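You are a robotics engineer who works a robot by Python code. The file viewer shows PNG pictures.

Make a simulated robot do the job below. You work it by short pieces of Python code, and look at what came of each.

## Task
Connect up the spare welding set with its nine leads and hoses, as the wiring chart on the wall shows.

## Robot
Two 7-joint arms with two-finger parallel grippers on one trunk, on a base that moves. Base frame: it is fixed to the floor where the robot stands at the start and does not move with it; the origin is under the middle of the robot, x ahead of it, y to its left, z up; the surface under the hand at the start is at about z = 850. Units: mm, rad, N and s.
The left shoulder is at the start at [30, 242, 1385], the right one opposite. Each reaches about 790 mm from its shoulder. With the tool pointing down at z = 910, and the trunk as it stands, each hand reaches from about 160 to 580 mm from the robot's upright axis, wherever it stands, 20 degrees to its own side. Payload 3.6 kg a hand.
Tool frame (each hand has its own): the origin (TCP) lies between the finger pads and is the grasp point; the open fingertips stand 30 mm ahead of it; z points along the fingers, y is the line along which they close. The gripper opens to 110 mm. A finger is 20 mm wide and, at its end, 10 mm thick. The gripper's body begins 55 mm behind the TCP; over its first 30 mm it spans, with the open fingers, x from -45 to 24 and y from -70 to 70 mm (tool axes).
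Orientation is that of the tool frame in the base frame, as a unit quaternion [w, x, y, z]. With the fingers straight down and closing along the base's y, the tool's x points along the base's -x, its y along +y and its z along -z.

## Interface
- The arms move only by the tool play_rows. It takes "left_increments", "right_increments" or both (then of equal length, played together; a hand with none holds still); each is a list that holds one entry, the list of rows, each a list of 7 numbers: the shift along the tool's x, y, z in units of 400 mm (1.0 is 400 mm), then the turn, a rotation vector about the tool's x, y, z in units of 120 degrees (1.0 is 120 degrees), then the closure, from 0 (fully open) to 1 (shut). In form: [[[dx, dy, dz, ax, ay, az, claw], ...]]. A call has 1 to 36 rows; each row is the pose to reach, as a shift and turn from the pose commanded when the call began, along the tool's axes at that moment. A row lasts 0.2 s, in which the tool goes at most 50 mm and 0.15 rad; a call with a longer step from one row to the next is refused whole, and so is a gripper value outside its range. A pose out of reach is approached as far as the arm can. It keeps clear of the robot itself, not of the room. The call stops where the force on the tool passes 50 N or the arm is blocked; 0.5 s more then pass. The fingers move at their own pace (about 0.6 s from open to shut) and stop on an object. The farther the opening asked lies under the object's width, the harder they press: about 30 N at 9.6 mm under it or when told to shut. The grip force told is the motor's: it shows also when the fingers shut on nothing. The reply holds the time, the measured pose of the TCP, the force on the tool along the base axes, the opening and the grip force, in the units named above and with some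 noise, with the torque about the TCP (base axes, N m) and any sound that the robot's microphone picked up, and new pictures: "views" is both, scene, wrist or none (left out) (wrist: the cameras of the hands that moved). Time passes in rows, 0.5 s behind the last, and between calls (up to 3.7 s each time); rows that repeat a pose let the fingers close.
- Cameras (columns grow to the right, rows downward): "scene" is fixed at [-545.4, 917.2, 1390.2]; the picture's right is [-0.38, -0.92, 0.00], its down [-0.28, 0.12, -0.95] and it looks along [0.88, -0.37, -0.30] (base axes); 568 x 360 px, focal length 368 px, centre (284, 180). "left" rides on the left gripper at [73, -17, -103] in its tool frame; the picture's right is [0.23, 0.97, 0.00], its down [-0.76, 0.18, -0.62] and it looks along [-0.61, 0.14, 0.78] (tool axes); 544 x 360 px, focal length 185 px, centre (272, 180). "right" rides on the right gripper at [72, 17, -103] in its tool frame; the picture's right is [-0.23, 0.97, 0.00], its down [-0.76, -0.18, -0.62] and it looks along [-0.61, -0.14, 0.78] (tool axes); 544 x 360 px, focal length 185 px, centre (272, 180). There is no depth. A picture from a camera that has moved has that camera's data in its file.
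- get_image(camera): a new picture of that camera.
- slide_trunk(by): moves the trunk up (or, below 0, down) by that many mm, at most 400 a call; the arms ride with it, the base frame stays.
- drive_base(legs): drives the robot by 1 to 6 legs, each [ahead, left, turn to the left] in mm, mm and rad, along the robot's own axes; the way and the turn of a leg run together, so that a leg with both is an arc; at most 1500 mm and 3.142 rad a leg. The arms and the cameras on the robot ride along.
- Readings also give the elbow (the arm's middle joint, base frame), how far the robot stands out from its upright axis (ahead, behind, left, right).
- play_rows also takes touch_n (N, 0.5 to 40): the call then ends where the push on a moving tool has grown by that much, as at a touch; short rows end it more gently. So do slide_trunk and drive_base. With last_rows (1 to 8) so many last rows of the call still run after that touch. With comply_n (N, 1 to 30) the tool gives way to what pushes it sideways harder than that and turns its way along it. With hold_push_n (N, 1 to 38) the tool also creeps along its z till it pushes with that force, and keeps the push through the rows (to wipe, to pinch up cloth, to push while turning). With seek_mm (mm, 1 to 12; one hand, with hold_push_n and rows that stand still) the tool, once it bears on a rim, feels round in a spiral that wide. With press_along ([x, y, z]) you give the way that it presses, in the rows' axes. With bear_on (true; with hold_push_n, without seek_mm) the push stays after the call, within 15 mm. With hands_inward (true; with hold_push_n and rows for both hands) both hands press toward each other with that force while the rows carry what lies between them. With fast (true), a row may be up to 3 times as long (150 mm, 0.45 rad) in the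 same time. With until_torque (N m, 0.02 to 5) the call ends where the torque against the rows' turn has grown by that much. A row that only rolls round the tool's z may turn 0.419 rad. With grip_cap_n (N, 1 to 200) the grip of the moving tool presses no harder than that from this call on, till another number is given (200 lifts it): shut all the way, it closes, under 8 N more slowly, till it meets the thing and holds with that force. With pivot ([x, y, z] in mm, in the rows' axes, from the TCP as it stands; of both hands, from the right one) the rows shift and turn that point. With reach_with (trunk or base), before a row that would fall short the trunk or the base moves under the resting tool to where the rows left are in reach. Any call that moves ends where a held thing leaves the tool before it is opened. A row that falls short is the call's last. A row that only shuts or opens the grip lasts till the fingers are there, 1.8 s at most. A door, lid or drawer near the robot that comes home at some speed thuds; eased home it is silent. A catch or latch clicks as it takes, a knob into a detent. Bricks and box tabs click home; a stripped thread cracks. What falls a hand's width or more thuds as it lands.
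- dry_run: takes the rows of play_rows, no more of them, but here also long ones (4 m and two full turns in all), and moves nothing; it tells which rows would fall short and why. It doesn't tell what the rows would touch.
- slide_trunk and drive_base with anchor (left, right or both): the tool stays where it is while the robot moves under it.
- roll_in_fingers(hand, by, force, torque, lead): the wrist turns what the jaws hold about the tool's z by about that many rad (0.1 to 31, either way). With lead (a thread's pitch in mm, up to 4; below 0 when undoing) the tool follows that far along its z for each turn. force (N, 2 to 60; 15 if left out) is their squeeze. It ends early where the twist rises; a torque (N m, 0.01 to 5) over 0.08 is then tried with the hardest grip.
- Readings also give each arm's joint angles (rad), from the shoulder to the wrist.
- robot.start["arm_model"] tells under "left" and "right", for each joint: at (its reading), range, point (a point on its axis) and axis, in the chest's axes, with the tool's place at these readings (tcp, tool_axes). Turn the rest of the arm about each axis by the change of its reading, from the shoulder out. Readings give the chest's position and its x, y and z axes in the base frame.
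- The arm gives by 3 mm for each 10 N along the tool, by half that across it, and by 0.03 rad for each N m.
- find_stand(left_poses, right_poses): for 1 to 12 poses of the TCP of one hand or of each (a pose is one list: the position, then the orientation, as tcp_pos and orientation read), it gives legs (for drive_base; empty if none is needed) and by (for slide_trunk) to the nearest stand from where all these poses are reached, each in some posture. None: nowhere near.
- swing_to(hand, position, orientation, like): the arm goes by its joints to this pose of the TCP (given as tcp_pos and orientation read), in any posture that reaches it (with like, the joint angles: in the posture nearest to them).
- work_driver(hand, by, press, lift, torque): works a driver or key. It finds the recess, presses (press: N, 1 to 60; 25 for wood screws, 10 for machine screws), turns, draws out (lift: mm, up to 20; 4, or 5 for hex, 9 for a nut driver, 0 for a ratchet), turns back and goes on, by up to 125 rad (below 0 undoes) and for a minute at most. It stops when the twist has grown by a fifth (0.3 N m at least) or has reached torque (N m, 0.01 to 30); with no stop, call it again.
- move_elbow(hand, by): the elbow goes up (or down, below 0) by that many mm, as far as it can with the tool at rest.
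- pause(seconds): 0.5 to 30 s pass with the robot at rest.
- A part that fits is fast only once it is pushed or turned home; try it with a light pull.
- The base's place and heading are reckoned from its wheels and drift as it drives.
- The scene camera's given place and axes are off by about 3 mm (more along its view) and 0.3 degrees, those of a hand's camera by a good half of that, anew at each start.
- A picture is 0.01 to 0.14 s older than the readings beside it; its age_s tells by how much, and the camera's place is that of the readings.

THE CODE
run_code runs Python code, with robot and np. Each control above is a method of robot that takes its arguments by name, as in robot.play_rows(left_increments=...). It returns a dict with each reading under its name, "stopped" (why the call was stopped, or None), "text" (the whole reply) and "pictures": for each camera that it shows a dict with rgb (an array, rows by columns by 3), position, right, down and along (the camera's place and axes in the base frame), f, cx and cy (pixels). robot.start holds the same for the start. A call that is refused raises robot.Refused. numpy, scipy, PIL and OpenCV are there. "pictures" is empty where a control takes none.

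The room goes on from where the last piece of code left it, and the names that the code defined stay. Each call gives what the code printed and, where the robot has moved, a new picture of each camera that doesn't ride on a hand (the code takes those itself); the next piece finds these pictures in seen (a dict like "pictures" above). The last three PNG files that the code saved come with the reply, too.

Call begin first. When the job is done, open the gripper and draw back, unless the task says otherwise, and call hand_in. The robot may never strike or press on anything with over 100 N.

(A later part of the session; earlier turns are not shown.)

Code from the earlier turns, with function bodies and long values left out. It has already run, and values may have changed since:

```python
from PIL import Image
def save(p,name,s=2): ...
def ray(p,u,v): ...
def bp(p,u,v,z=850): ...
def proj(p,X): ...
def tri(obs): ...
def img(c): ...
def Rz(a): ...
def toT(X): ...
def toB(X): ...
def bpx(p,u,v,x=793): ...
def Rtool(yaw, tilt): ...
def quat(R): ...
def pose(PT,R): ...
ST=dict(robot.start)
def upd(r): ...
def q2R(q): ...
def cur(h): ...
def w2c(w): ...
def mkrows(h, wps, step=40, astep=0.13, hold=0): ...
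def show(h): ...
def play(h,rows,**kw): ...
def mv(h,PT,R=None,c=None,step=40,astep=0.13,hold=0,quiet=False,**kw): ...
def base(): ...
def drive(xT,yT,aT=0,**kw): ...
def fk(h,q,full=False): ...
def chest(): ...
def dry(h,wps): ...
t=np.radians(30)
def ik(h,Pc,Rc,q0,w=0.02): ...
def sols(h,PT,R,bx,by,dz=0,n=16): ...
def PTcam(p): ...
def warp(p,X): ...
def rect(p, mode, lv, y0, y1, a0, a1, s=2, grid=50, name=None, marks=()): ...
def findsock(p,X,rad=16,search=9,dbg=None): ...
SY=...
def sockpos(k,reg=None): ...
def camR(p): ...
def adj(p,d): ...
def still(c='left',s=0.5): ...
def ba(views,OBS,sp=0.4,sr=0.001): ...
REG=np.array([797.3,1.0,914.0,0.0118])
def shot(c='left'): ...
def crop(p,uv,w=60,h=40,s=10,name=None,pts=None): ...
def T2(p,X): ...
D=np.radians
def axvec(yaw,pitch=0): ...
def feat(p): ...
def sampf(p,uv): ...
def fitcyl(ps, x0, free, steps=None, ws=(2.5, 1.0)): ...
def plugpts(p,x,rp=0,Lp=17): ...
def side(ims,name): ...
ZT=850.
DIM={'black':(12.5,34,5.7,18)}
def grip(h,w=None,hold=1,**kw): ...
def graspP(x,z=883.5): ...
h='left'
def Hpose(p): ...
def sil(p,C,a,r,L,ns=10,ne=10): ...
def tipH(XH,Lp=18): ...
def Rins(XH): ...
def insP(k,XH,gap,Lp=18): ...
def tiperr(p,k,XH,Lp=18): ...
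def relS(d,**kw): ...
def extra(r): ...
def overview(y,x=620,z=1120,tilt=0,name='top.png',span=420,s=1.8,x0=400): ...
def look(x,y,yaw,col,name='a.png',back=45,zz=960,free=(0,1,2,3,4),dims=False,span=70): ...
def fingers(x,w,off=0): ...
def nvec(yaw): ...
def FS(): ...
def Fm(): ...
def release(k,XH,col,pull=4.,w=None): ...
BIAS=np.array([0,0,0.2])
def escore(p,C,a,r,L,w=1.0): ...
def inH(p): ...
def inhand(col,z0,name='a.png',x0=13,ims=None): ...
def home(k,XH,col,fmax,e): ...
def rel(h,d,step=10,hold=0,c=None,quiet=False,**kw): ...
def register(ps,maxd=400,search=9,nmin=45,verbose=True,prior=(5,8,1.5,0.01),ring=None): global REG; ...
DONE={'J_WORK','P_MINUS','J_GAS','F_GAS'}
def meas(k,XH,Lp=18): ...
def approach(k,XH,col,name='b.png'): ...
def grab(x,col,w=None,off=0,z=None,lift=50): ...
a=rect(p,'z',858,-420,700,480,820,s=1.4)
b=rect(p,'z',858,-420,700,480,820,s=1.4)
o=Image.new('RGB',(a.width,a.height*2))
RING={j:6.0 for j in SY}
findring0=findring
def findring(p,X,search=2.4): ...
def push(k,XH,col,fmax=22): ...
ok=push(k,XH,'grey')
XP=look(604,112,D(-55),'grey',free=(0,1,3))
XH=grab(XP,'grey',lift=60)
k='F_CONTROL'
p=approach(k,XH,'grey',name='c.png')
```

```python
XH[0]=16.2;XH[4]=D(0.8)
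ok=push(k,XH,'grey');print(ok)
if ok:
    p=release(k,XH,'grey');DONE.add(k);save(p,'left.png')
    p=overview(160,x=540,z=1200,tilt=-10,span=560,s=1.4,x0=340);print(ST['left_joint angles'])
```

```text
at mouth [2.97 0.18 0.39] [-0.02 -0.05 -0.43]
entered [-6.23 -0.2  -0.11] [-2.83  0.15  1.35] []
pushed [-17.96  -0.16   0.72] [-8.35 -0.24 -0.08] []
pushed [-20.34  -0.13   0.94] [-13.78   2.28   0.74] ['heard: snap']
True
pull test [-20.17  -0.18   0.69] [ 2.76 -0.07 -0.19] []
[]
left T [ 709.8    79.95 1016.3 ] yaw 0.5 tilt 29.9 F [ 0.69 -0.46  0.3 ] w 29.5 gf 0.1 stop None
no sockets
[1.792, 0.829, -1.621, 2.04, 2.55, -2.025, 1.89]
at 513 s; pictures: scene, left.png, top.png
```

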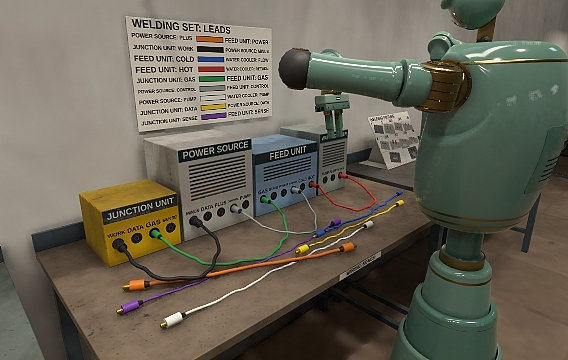

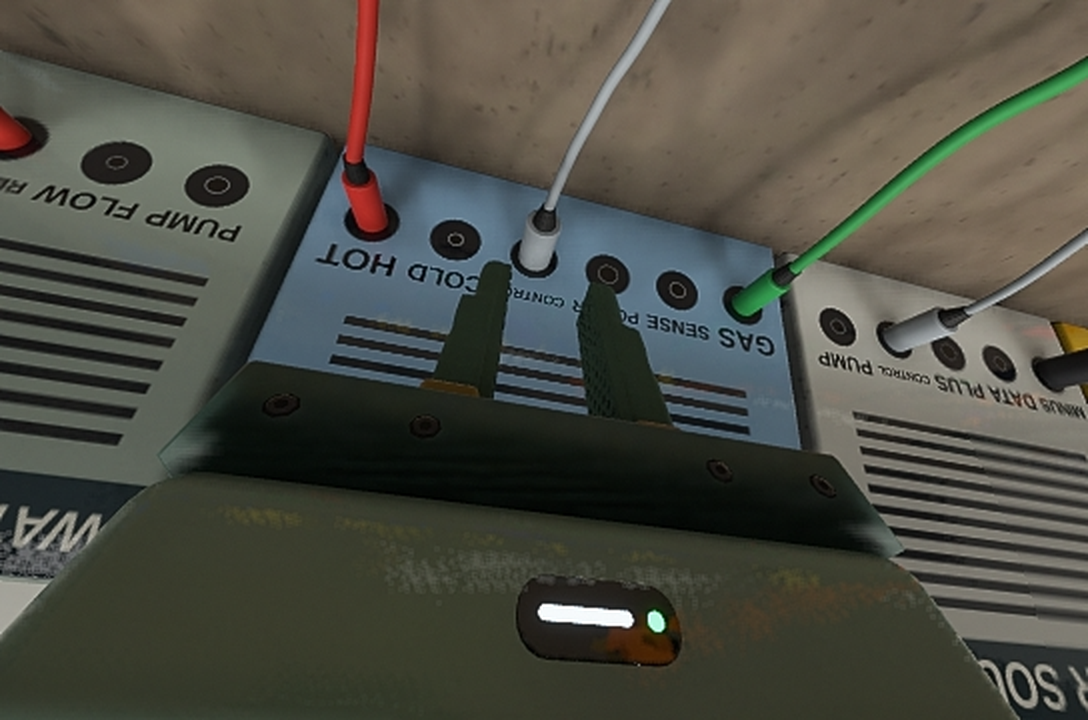

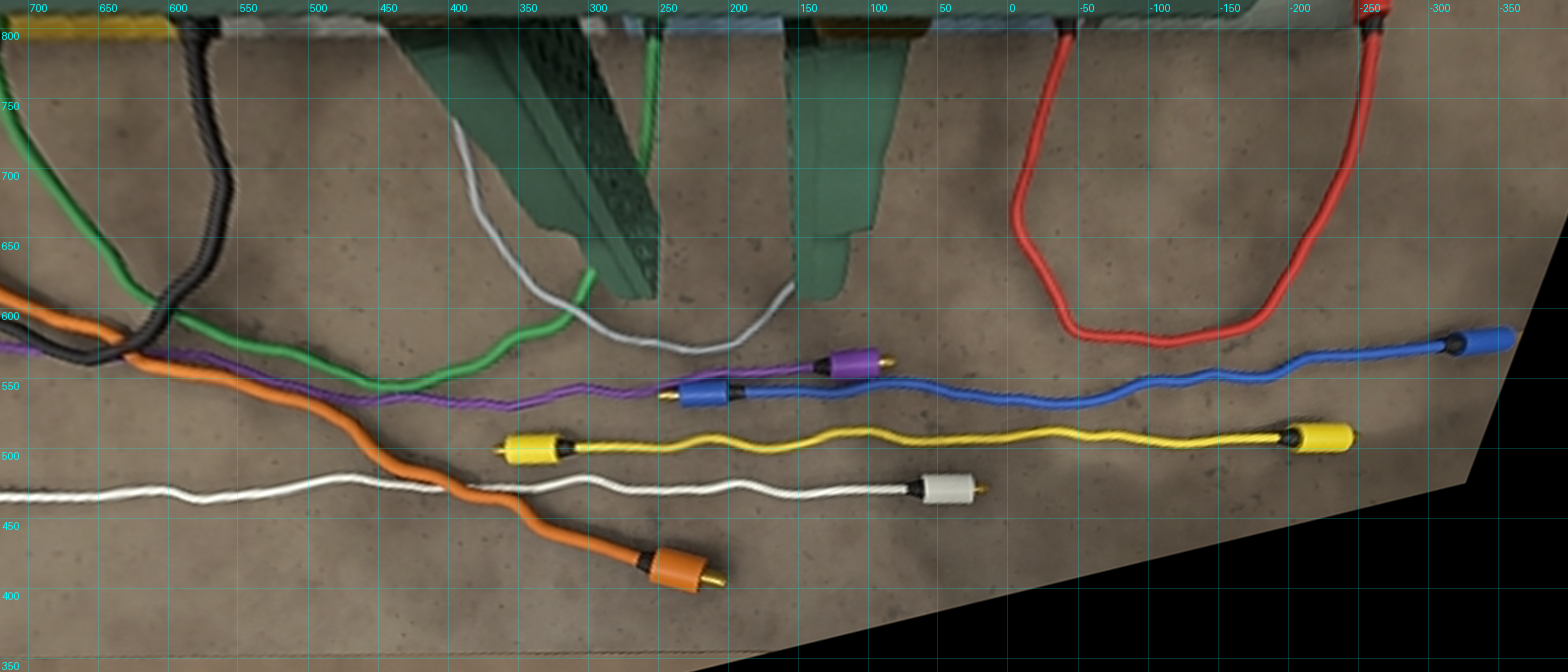

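```python
mv(h,[730,130,1000],Rtool(0,D(10)),c=0,quiet=True);pa=still()
mv(h,[700,-20,975],Rtool(0,D(25)),quiet=True);pb=still()
mv(h,[700,280,975],Rtool(0,D(25)),quiet=True);pc_=still()
for p in(pa,pb,pc_):
    O=register([p],search=6,prior=(2,2,1.5,0.004))
    print([(k_,round(f['r'],2)) for _,k_,f in O])
ims=[]
for j,col in(('F_CONTROL','grey'),('P_CONTROL','grey'),('F_GAS','green'),('F_HOT','red')):
    S=sockpos(j);r_=DIM[col][0];x0=[*(S-17*axvec(REG[3])),REG[3],0,r_,34]
    p={'F_CONTROL':pb,'P_CONTROL':pc_,'F_GAS':pa,'F_HOT':pa}[j]
    x,sc=fitcyl([p],x0,[0],ws=(2,1));print(j,'gap',x0[0]-x[0],sc)
    ims.append(crop(p,proj(p,x[:3]),32,32,6,pts=plugpts(p,np.array(x0),0,0)))
side(ims,'a.png')
```

```text
REG [798.38  -4.2  914.07] yaw 0.52 P_PLUS:69(-0.1,0.2) P_PUMP:71(-0.0,0.2) F_SENSE:72(-0.2,0.1) F_POWER:72(-0.1,-0.0) W_PUMP:72(-0.0,-0.2) []
[('P_PLUS', np.float64(16.13)), ('P_PUMP', np.float64(16.03)), ('F_SENSE', np.float64(16.08)), ('F_POWER', np.float64(15.98)), ('W_PUMP', np.float64(16.0))]
REG [798.98  -4.26 914.13] yaw 0.52 F_SENSE:72(-0.0,0.0) F_COLD:72(0.0,-0.0) []
[('F_SENSE', np.float64(16.09)), ('F_COLD', np.float64(15.98))]
REG [797.87  -5.11 913.48] yaw 0.54 P_DATA:63(-0.1,-0.2) P_PUMP:72(0.2,-0.1) F_POWER:51(0.1,0.1) F_COLD:72(0.0,0.1) []
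[('P_DATA', np.float64(16.06)), ('P_PUMP', np.float64(15.9)), ('F_POWER', np.float64(16.02)), ('F_COLD', np.float64(16.01))]
F_CONTROL gap -2.4500000000000455 2.7322206497192383
P_CONTROL gap -0.765625 3.786987543106079
F_GAS gap -7.415624999999977 2.3530187606811523
F_HOT gap -0.45937499999990905 4.944511413574219
at 520 s; pictures: scene, a.png
```

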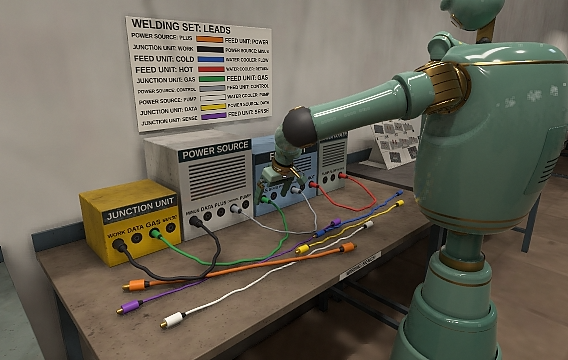

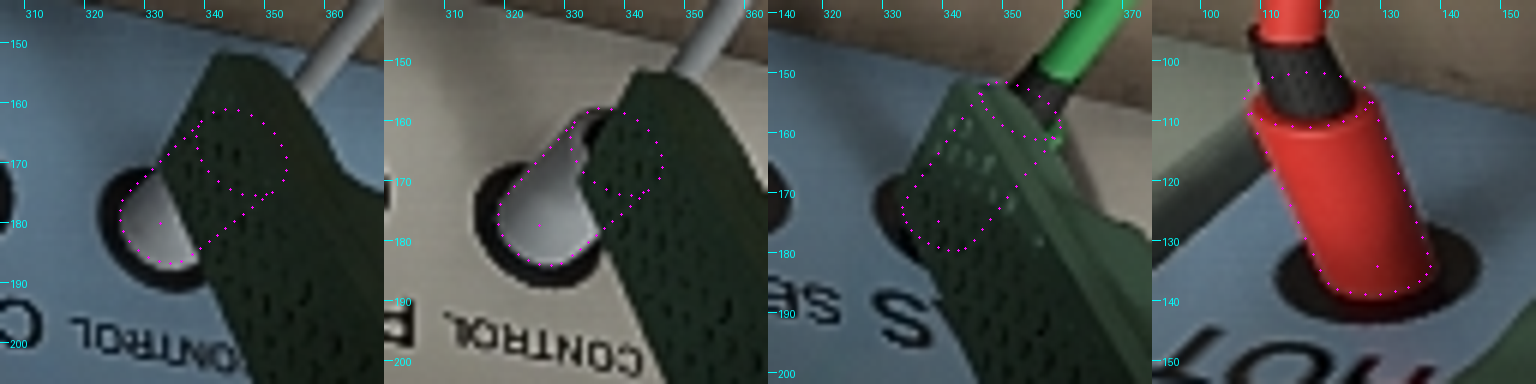

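```python
def checkseat(p,j,col,s=6,w=32):
    S=sockpos(j);r_=DIM[col][0];x0=np.array([*(S-17*axvec(REG[3])),REG[3],0,r_,34])
    x,sc=fitcyl([p],x0,[0],ws=(2,1));print(j,col,'gap %.1f'%(x0[0]-x[0]),'sc %.1f'%sc)
    return crop(p,proj(p,x0[:3]),w,w,s,pts=plugpts(p,x0,0,0))
mv(h,[735,80,1010],Rtool(0,D(10)),quiet=True);p=still();register([p],search=4,prior=(2,2,1.5,0.004))
a=checkseat(p,'F_CONTROL','grey',10)
mv(h,[735,370,1010],Rtool(0,D(10)),quiet=True);p=still();register([p],search=4,prior=(2,2,1.5,0.004))
b=checkseat(p,'P_CONTROL','grey',10);side([a,b],'a.png')
```

```text
REG [796.99  -4.85 914.23] yaw 0.56 P_PUMP:68(0.0,-0.1) F_POWER:72(0.0,0.0) F_COLD:72(0.1,0.0) W_PUMP:70(0.0,0.1) W_FLOW:71(-0.0,0.0) []
F_CONTROL grey gap 1.0 sc 3.2
REG [798.51  -5.52 914.02] yaw 0.59 J_SENSE:69(-0.0,0.0) P_PLUS:72(-0.0,0.1) P_PUMP:72(0.0,0.0) F_SENSE:71(-0.1,-0.1) F_POWER:72(0.0,0.0) []
P_CONTROL grey gap 0.8 sc 3.6
at 525 s; pictures: scene, a.png
```

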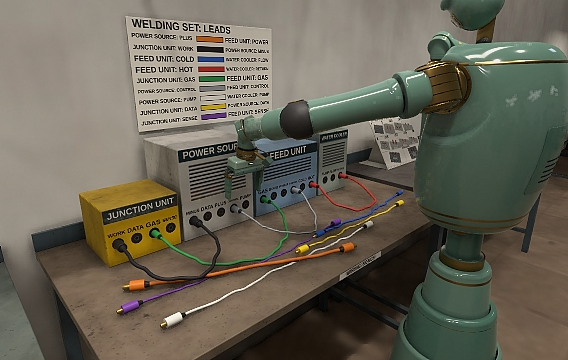

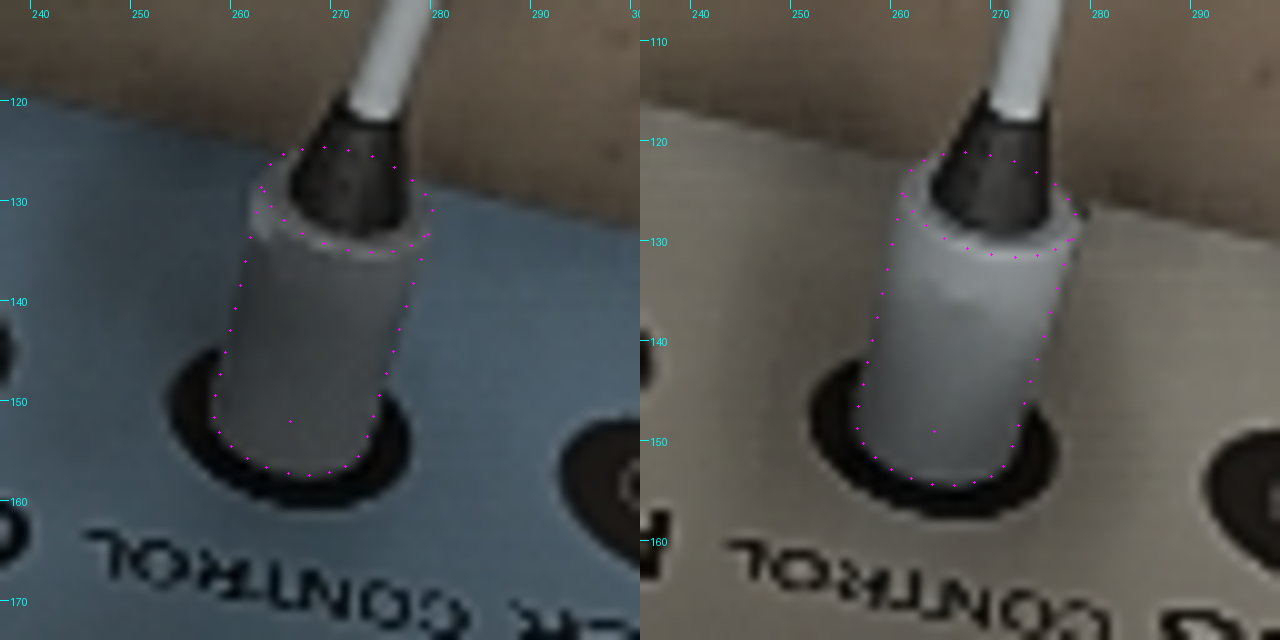

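```python
DIM['blue']=DIM['red']
mv(h,[600,150,1060],Rtool(D(-20),D(10)),quiet=True)
drive(175,-100,0)
r=upd(robot.drive_base(legs=[[0,0,float(D(-30))]]));print(np.array(base()),r['stopped']);show(h)
p=overview(-150,x=590,z=1100,span=350,s=2,x0=440)
XP=look(577,-332,D(-84),'blue',free=(0,1,3))
```

```text
base [ 176.18 -101.32   -0.  ] None
[ 173.03 -102.43   -0.51] None
left T [ 632.82 -146.44 1060.  ] yaw -49.7 tilt 9.7 F [ 0.02 -0.54 -0.5 ] w 109.7 gf 0.1 stop None
no sockets
plug [ 579.   -326.32  858.5 ] yaw,pitch [-91.03   0.  ] r,L [ 8.5 34. ] sc 3.66 flat fit [ 578.85 -326.43  858.5 ] -91.31054055314218 q [0.97, 0.422, -1.482, 1.55, 1.201, -1.004, 0.358]
at 538 s; pictures: scene, top.png, a.png
```

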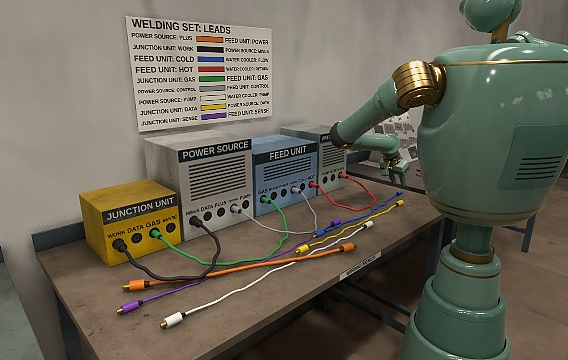

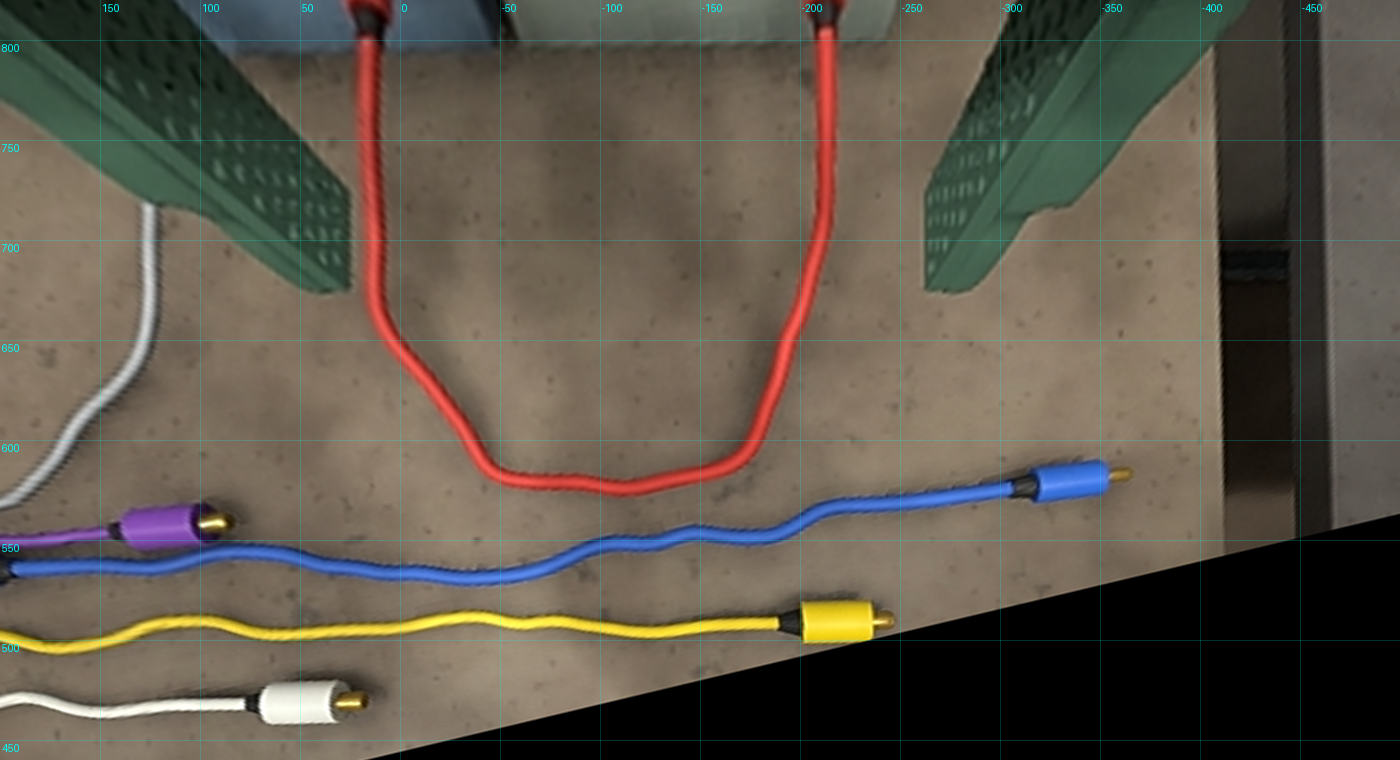

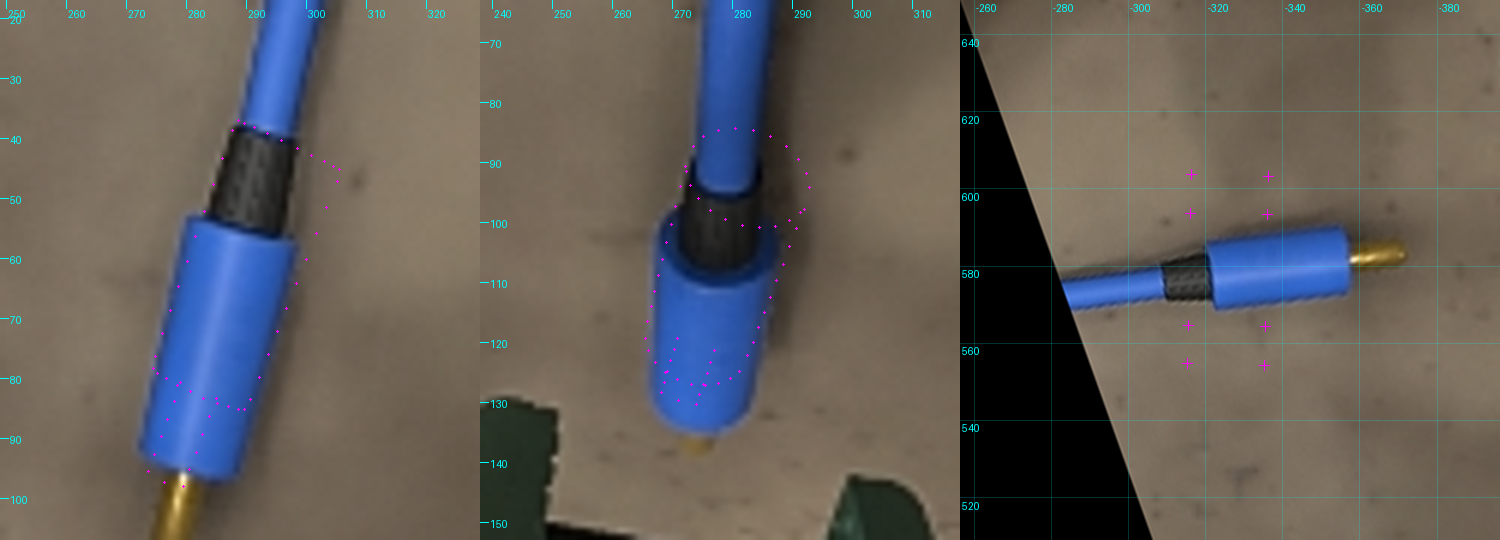

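```python
def fitflat(p,x,y,yaw,r,L=34):
    c=[]
    for da in np.arange(-15,15.1,2.5):
        for dn in np.arange(-8,8.1,2):
            for dy in(-.14,0,.14):
                C=np.array([x,y,ZT+r])+da*axvec(yaw)+dn*nvec(yaw)
                c.append((escore(p,C,axvec(yaw+dy),r,L,2.0),[*C,yaw+dy,0,r,L]))
    c.sort(key=lambda a:-a[0])
    return max((fitcyl([p],x0,[0,1,3],ws=(1.5,1)) for _,x0 in c[:4]),key=lambda a:a[1])
def look(x,y,yaw,col,name='a.png',back=45,zz=960,free=(0,1,3),dims=False,span=70):
    r,L,rp,Lp=DIM[col];a=axvec(yaw)
    mv(h,np.array([x,y,zz])+a*back,Rtool(yaw,0),c=w2c(2*r+20),quiet=True);p1=still()
    x1,sc=fitflat(p1,x,y,yaw,r,L)
    mv(h,graspP(x1,925),Rtool(x1[3],t),quiet=True);p2=still()
    x2,sc=fitcyl([p1,p2],x1,list(free)+([5,6] if dims else []),ws=(1.5,1))
    print('plug',x2[:3],'yaw,pitch',np.degrees(x2[3:5]),'r,L',x2[5:],'sc %.2f'%sc,'flat fit',x1[:3],np.degrees(x1[3]).round(1),'q',ST[h+'_joint angles'])
    top=rect(p1,'z',ZT+5,x2[1]-span,x2[1]+span,x2[0]-span,x2[0]+span,s=540/(2*span),grid=20,marks=fingers(x2,2*r+12))
    side([crop(p,proj(p,x2[:3]),40,45,6,pts=plugpts(p,x2,rp,Lp)) for p in(p1,p2)]+[top],name)
    global LOOK;LOOK=(p1,p2)
    return x2
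XP=look(579,-338,D(-84),'blue')
```

```text
plug [ 578.98 -337.3   858.5 ] yaw,pitch [-82.98   0.  ] r,L [ 8.5 34. ] sc 5.25 flat fit [ 578.29 -337.58  858.5 ] -82.6 q [0.983, 0.377, -1.515, 1.546, 1.082, -1.042, 0.63]
at 542 s; pictures: scene, a.png
```

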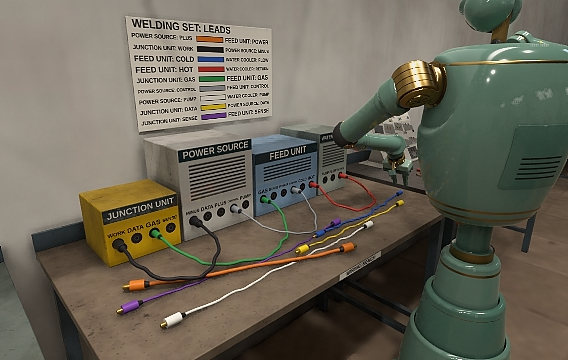

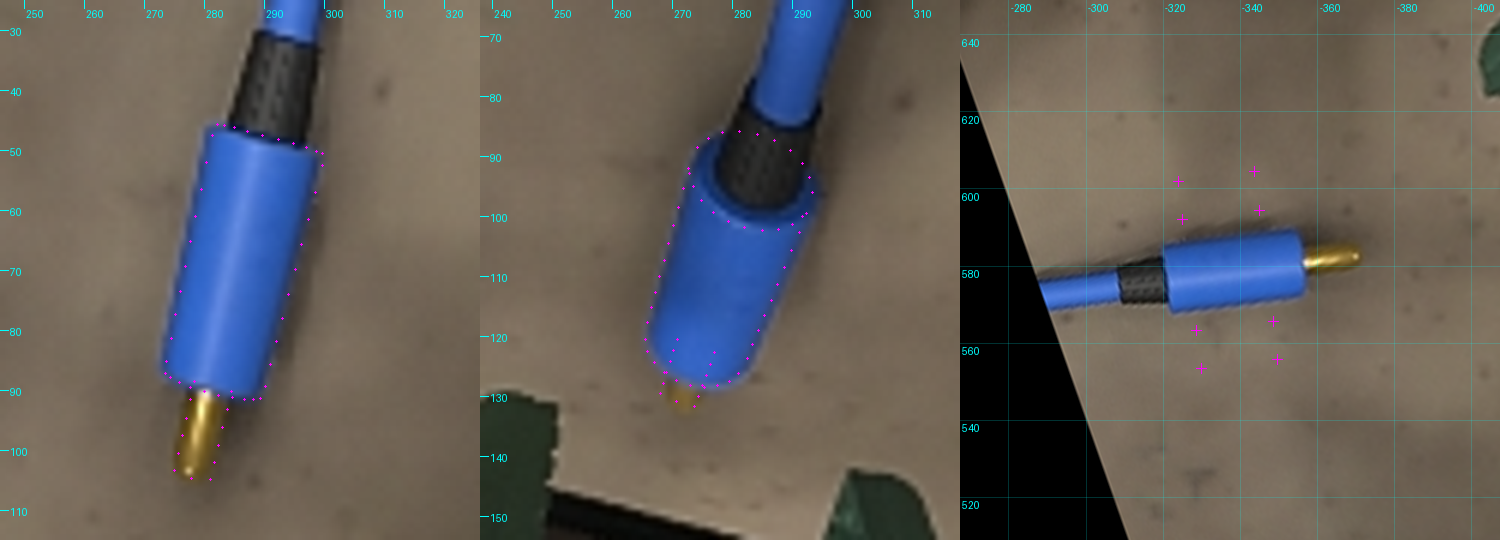

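```python
XH=grab(XP,'blue',lift=60)
mv(h,[550,-370,1050],Rtool(D(-80),t),step=20,quiet=True)
mv(h,[535,-370,1260],Rtool(D(-70),t),step=20)
p=shot('scene');rect(p,'z',858,-420,700,400,820,s=1.4,name='top.png')
```

```text
left T [ 576.26 -321.71  883.7 ] yaw -82.7 tilt 30.1 F [ 0.52  0.56 -0.1 ] w 16.5 gf 30.6 stop None
z 883.5 883.7 884.5
inhand [ 15.8    1.4  -25.19] 4.02 free [ 16.46   1.4  -25.19] pitch 1.4 4.05 w 16.5
left T [ 576.87 -321.5   942.7 ] yaw -82.8 tilt 30.0 F [-0.98  0.24  0.  ] w 16.5 gf 30.1 stop None
inhand [ 16.11   1.4  -25.19] 4.26 free [ 16.21   1.4  -25.19] pitch 0.4 4.26 w 16.5
left T [ 535.36 -369.82 1260.1 ] yaw -69.8 tilt 29.9 F [-1.24 -0.2  -1.5 ] w 16.5 gf 30.0 stop None
at 552 s; pictures: scene, b.png, top.png
```

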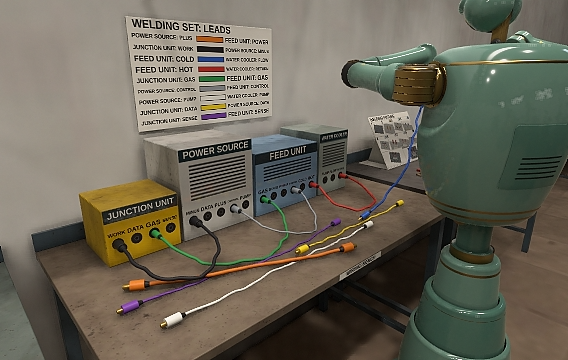

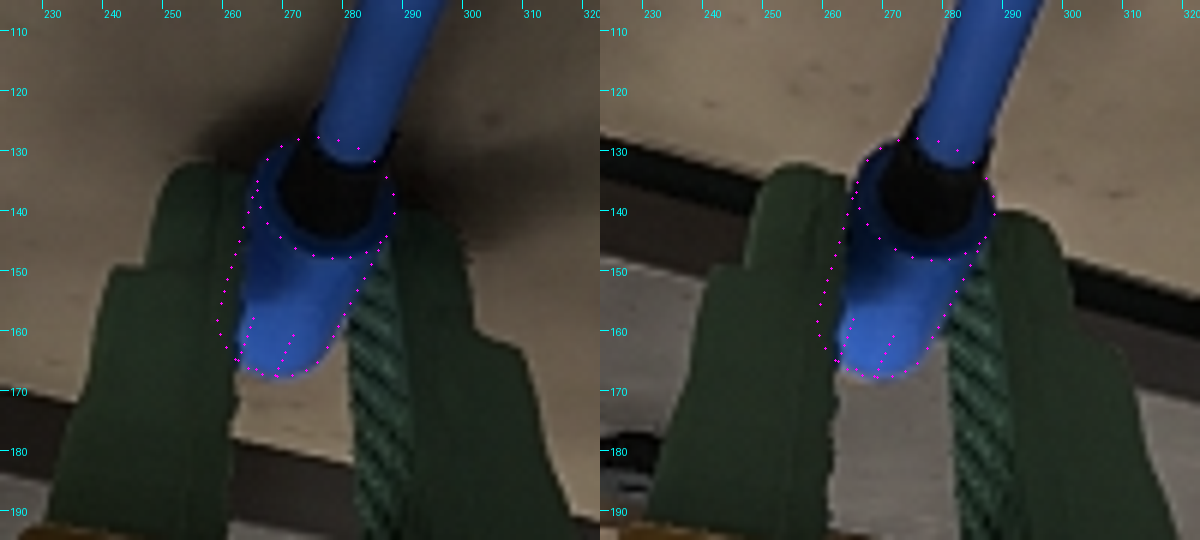

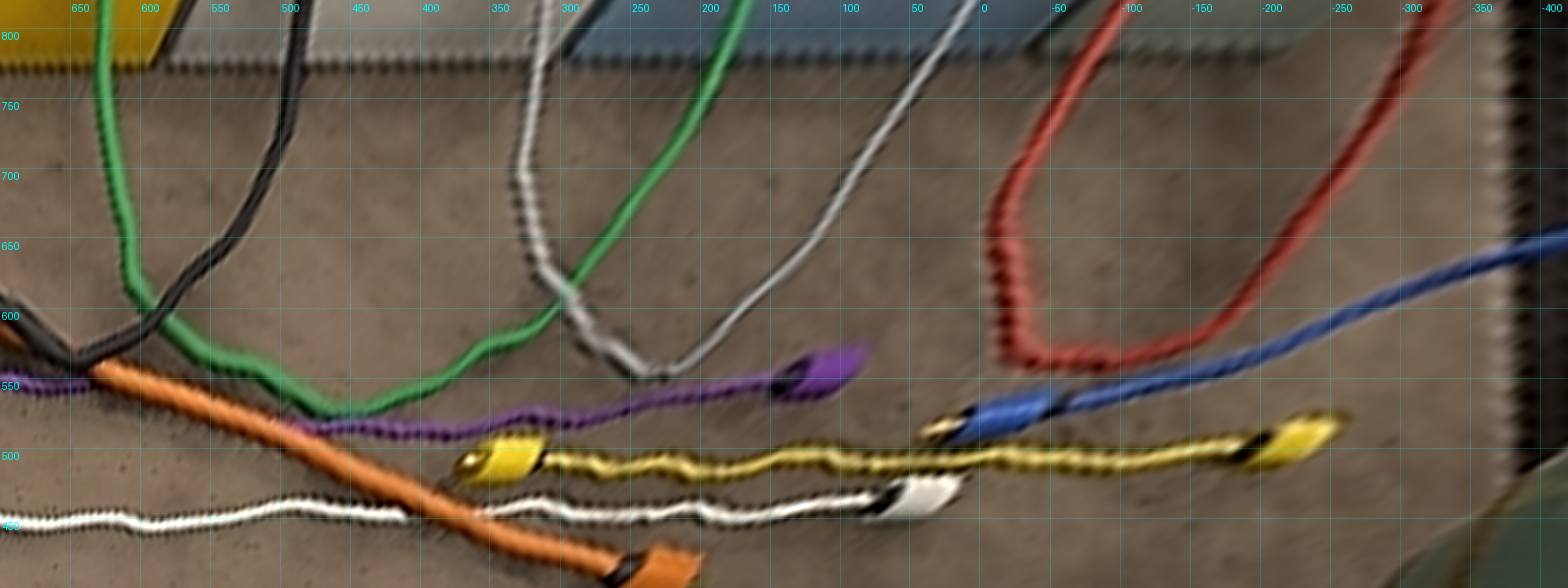

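```python
mv(h,[650,-340,1230],Rtool(D(-45),t),step=20,quiet=True)
mv(h,[680,-260,1060],Rtool(D(-20),t),step=20,quiet=True)
mv(h,[680,-160,985],Rtool(D(0),t),step=20,quiet=True)
XH=inhand('blue',-25.2,x0=16)
k='W_FLOW'
p=approach(k,XH,'blue')
```

```text
inhand [ 16.11   1.4  -25.2 ] 3.61 free [ 16.42   1.4  -25.2 ] pitch 1.7 3.70 w 16.5
REG [792.06   2.41 914.15] yaw 1.28 F_COLD:63(-2.5,0.9) [array([-0.  , -0.02])]
REG [791.26   3.85 913.82] yaw 1.25 F_COLD:57(-1.6,0.5) [array([-0.01, -0.01])]
ring [-0.2 -0.2] 4.65 30.4 tip [14.24  1.55  0.05] [-0.16 -0.08]
left T [ 740.78 -157.3   939.1 ] yaw 1.1 tilt 30.1 F [ 0.66 -1.72 -0.1 ] w 16.5 gf 29.9 stop None
inhand now [ 16.34   1.4  -25.2 ] 1.9 3.31
at 564 s; pictures: scene, a.png, b.png
```

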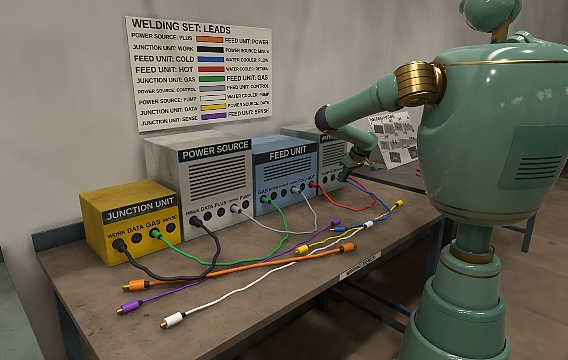

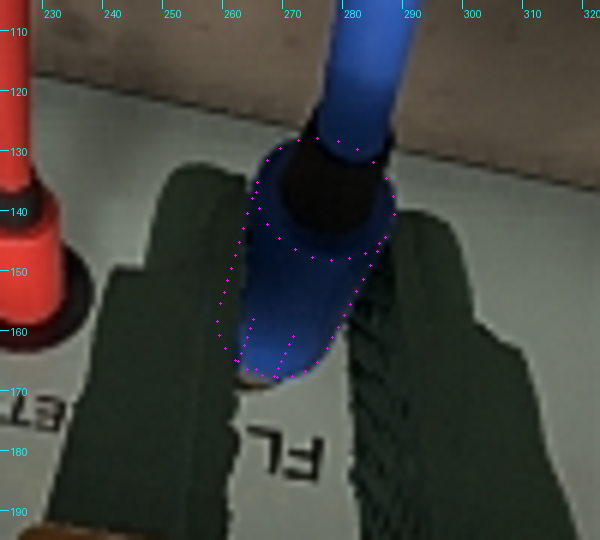

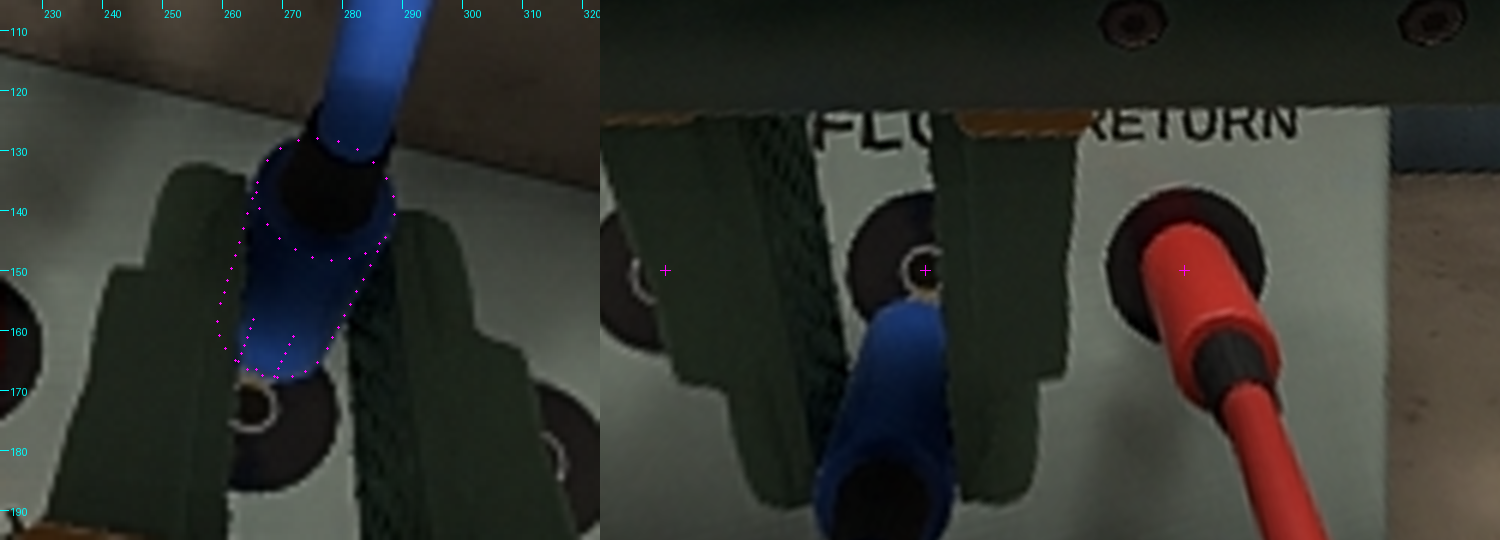

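```python
PLUGGED=set(DONE);DONE=set()
p=still();register([p],search=4,prior=(3,3,1.5,0.006),ring=k,nmin=40);register([p],search=2,prior=(3,3,1.5,0.006),ring=k,nmin=40)
XH[0]=16.3;XH[4]=D(1.3)
print(findring(p,sockpos(k)),tiperr(p,k,XH,16))
def home(k,XH,col,fmax,e):
    r_,L,rp,Lp=DIM[col];snap=False
    for i in range(3):
        F=Fm();goal=16 if snap else fmax
        if snap and F[0]<-11:break
        room=XH[0]+17-23.7-2+Lp+e[0]   # travel left before the fingertips near the panel
        if room<0.5: print('fingers near panel');break
        r=relS([min(max(Lp+e[0],0),room)+(goal+F[0])/2.7,0,0],step=1.5,hold=1,touch_n=max(6,goal+2+F[0]),quiet=True);F=Fm();p,e=meas(k,XH,Lp)
        snd=[s for s in extra(r) if 'heard' in s];print('pushed',e,F,snd);snap|=any('snap' in s for s in snd)
        if not snap and F[0]<-fmax+3:break
    return snap
def finish(k,XH,col):
    ok=push(k,XH,col);print(ok)
    if ok:
        p=release(k,XH,col);PLUGGED.add(k);register([p],search=4,prior=(2,2,1.5,0.004),verbose=False)
        side([checkseat(p,k,col,8,36),Image.fromarray(p['rgb'].astype(np.uint8)[::-1,::-1]).resize((870,576),Image.LANCZOS)],'left.png')
    return ok
ok=finish(k,XH,'blue')
if ok: p=overview(0,x=550,z=1120,span=400,s=2,x0=400)
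```

```text
REG [791.14   3.49 913.92] yaw 1.21 F_CONTROL:53(-0.1,0.1) F_COLD:57(-0.0,-0.0) F_HOT:56(0.0,0.1) W_RETURN:54(0.1,0.1) [array([-0.  ,  0.05])]
REG [791.16   3.48 913.92] yaw 1.21 F_CONTROL:53(-0.1,0.1) F_COLD:57(-0.0,-0.0) F_HOT:56(-0.0,0.1) W_RETURN:54(0.1,0.1) [array([-0.  ,  0.05])]
(array([0., 0.]), np.float64(4.65), np.float32(31.866714)) (array([13.57,  1.16, -0.6 ]), array([-0.1 ,  1.22]))
at mouth [ 3.21  0.21 -0.22] [-0.31 -0.5  -0.49]
entered [-6.26 -0.04 -0.15] [-3.87  1.18  1.06] []
pushed [-16.86   0.01   0.2 ] [-13.81   2.67  -0.23] ['heard: snap']
True
pull test [-17.06  -0.08  -0.1 ] [ 2.51 -0.47  1.33] []
[]
left T [ 706.65 -157.52 1018.8 ] yaw 1.2 tilt 30.1 F [-0.7  -0.18 -0.2 ] w 26.1 gf 0.1 stop None
W_FLOW blue gap 1.0 sc 5.1
no sockets
at 584 s; pictures: scene, left.png, top.png
```

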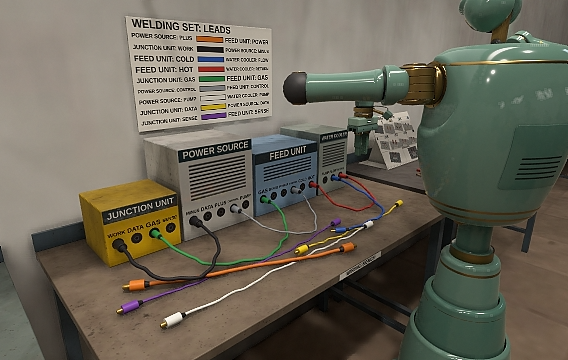

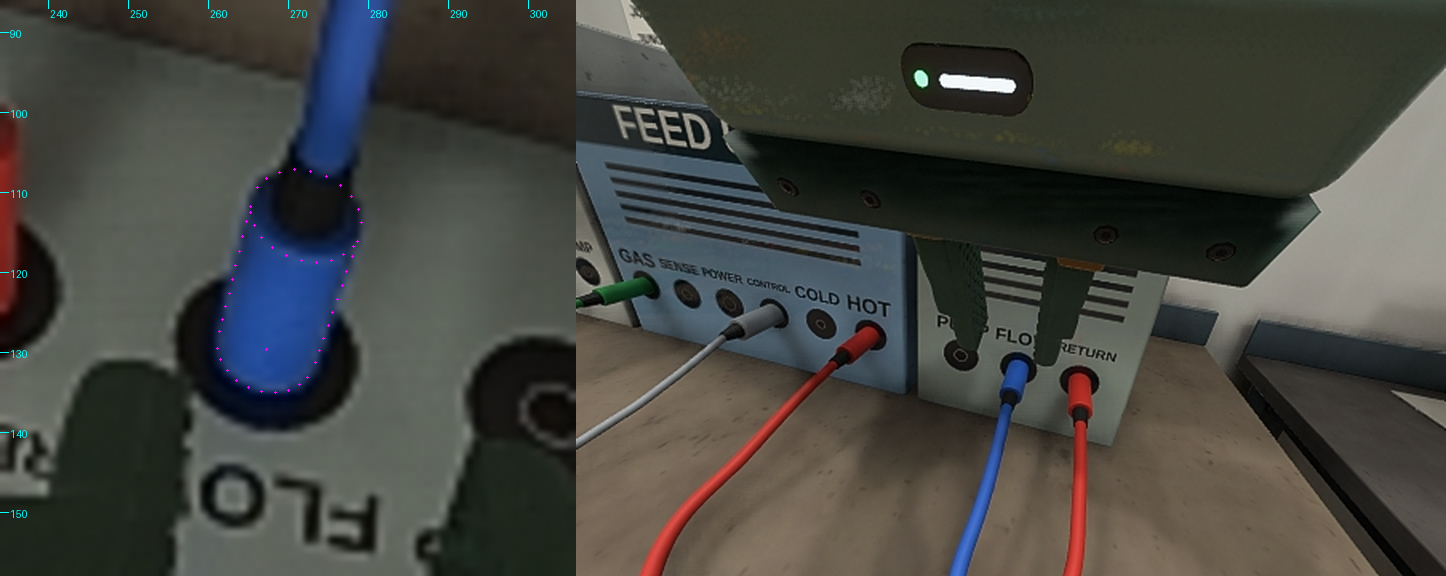

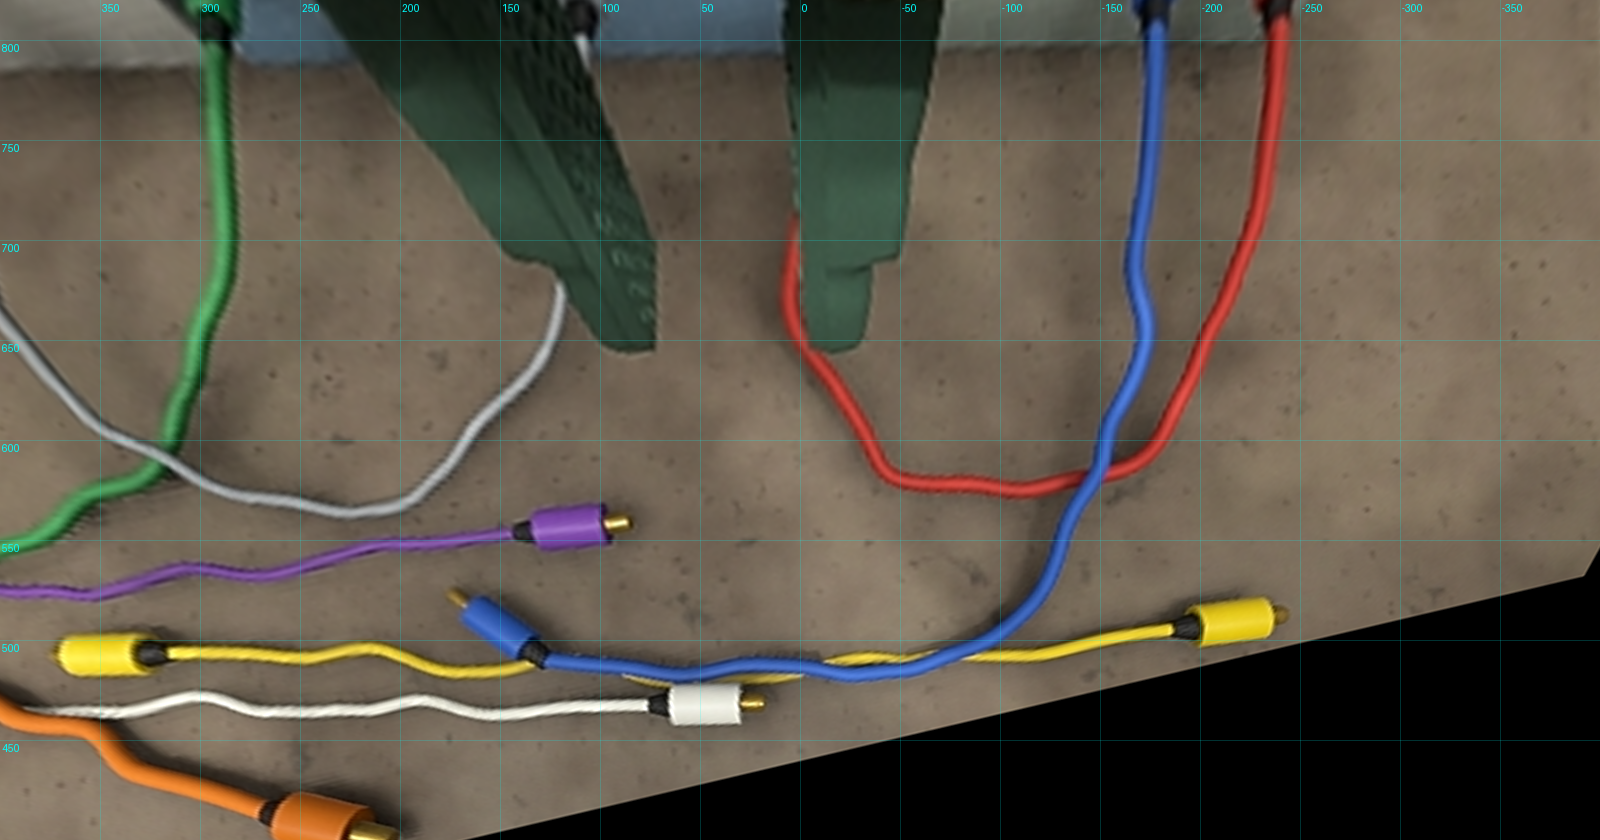

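```python
r=upd(robot.drive_base(legs=[[0,0,float(D(25))]]));print(np.array(base()),r['stopped']);show(h)
XP=look(509,147,D(54),'blue',free=(0,1,2,3,4))
```

```text
[ 175.22 -101.94   -0.08] None
left T [ 475.24  144.34 1119.3 ] yaw 23.9 tilt 0.3 F [-0.25  0.19 -0.3 ] w 26.1 gf 0.1 stop None
plug [508.92 144.56 861.21] yaw,pitch [54.16 -0.43] r,L [ 8.5 34. ] sc 4.86 flat fit [509.7  144.37 858.5 ] 54.0 q [0.314, 0.745, -1.033, 2.162, 1.061, -2.419, 3.002]
at 590 s; pictures: scene, a.png
```

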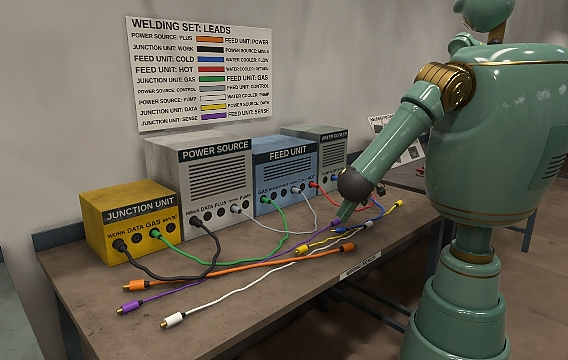

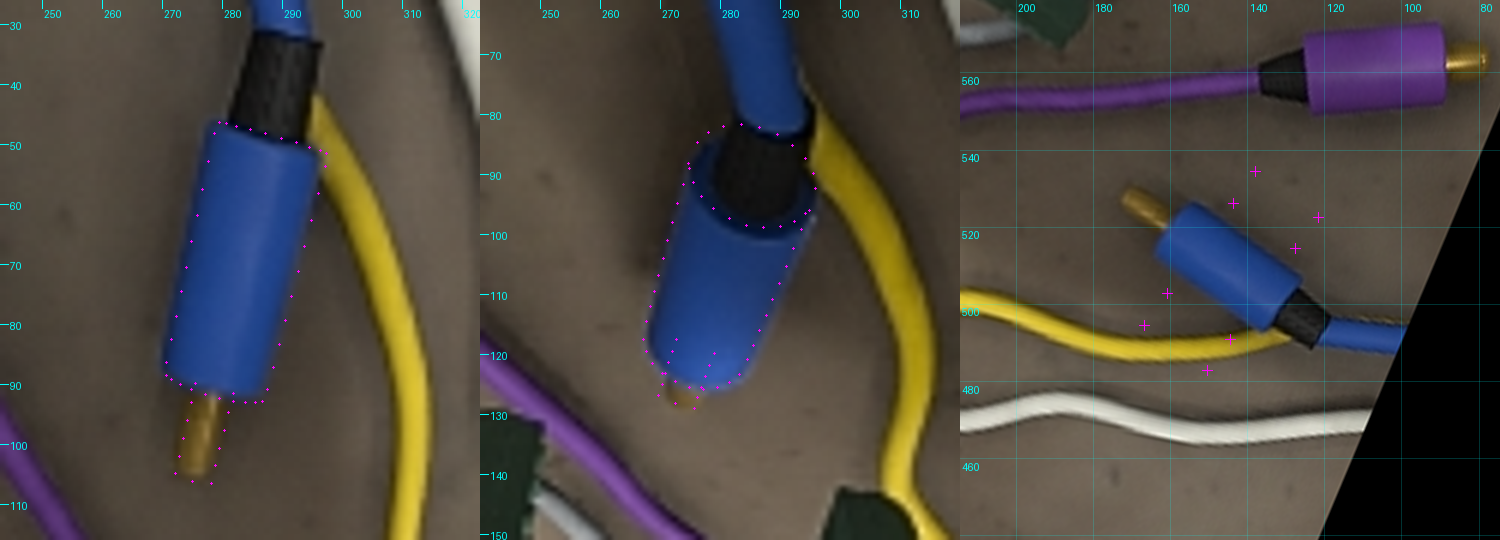

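```python
def shift(x,col,dest,dyaw,clear=7.0,tilt=10,w=None,fwd=0,up=25):
    # shallow grip above neighbouring cables, carry to dest and set down
    r,L,rp,Lp=DIM[col];tl=D(tilt);z=881.5+clear
    f=np.tan(tl)*(z-x[2])-fwd
    G=np.array([x[0],x[1],z])-f*axvec(x[3])
    mv(h,G+[0,0,30],Rtool(x[3],tl),c=w2c(w or 2*r+10),quiet=True)
    res=mv(h,G,Rtool(x[3],tl),step=5,touch_n=3)
    if res['stopped']:return False
    grip(h,None,hold=2);show(h);rel(h,[0,0,up],quiet=True,touch_n=5);p=still();crop(p,(272,140),60,50,6,name='b.png')
    if ST[h+'_grip_width']<2*r-4: print('LOST');return False
    G2=np.array([dest[0],dest[1],z+up])-f*axvec(dyaw)
    mv(h,G2,Rtool(dyaw,tl),step=15,astep=.1,quiet=True)
    rel(h,[0,0,-up-(x[2]-ZT-r)-1],step=4,touch_n=2.5);grip(h,2*r+12);rel(h,[0,0,60],step=20,quiet=True)
    return True
r=upd(robot.drive_base(legs=[[0,0,float(D(15))]],anchor='left'));print(np.array(base()),r['stopped']);show(h)
p=still();XP,sc=fitflat(p,509,144.5,D(54),8.5);print(XP,sc)
XP[2]=859.5
ok=shift(XP,'blue',(600,55),D(25))
if ok: XP=look(600,55,D(25),'blue')
```

```text
[177.47 -96.79   0.17] None
left T [504.59 130.76 926.7 ] yaw 53.9 tilt 30.3 F [ 0.34 -0.54  0.4 ] w 37.1 gf 0.2 stop None
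[510.29 143.89 858.5    0.94   0.     8.5   34.  ] 4.796551704406738
left T [507.69 138.9  888.3 ] yaw 53.9 tilt 10.2 F [-0.42 -0.28  0.1 ] w 27.3 gf 0.0 stop None
left T [507.93 138.7  888.7 ] yaw 54.2 tilt 10.1 F [ 0.06 -0.13 -0.2 ] w 16.5 gf 29.9 stop None
left T [596.98  50.73 888.3 ] yaw 25.2 tilt 10.0 F [0.17 0.47 0.5 ] w 16.5 gf 30.3 stop stopped in row 7 (left hand): the force on the tool changed by as much as was asked; the commanded pose now lies on the row's line, as far along as the tool got
plug [585.06  50.93 858.5 ] yaw,pitch [34.61  0.  ] r,L [ 8.5 34. ] sc 1.36 flat fit [586.08  49.67 858.5 ] 37.5 q [0.637, 0.255, -1.223, 1.698, 0.864, -2.145, 2.389]
at 608 s; pictures: scene, b.png, a.png
```

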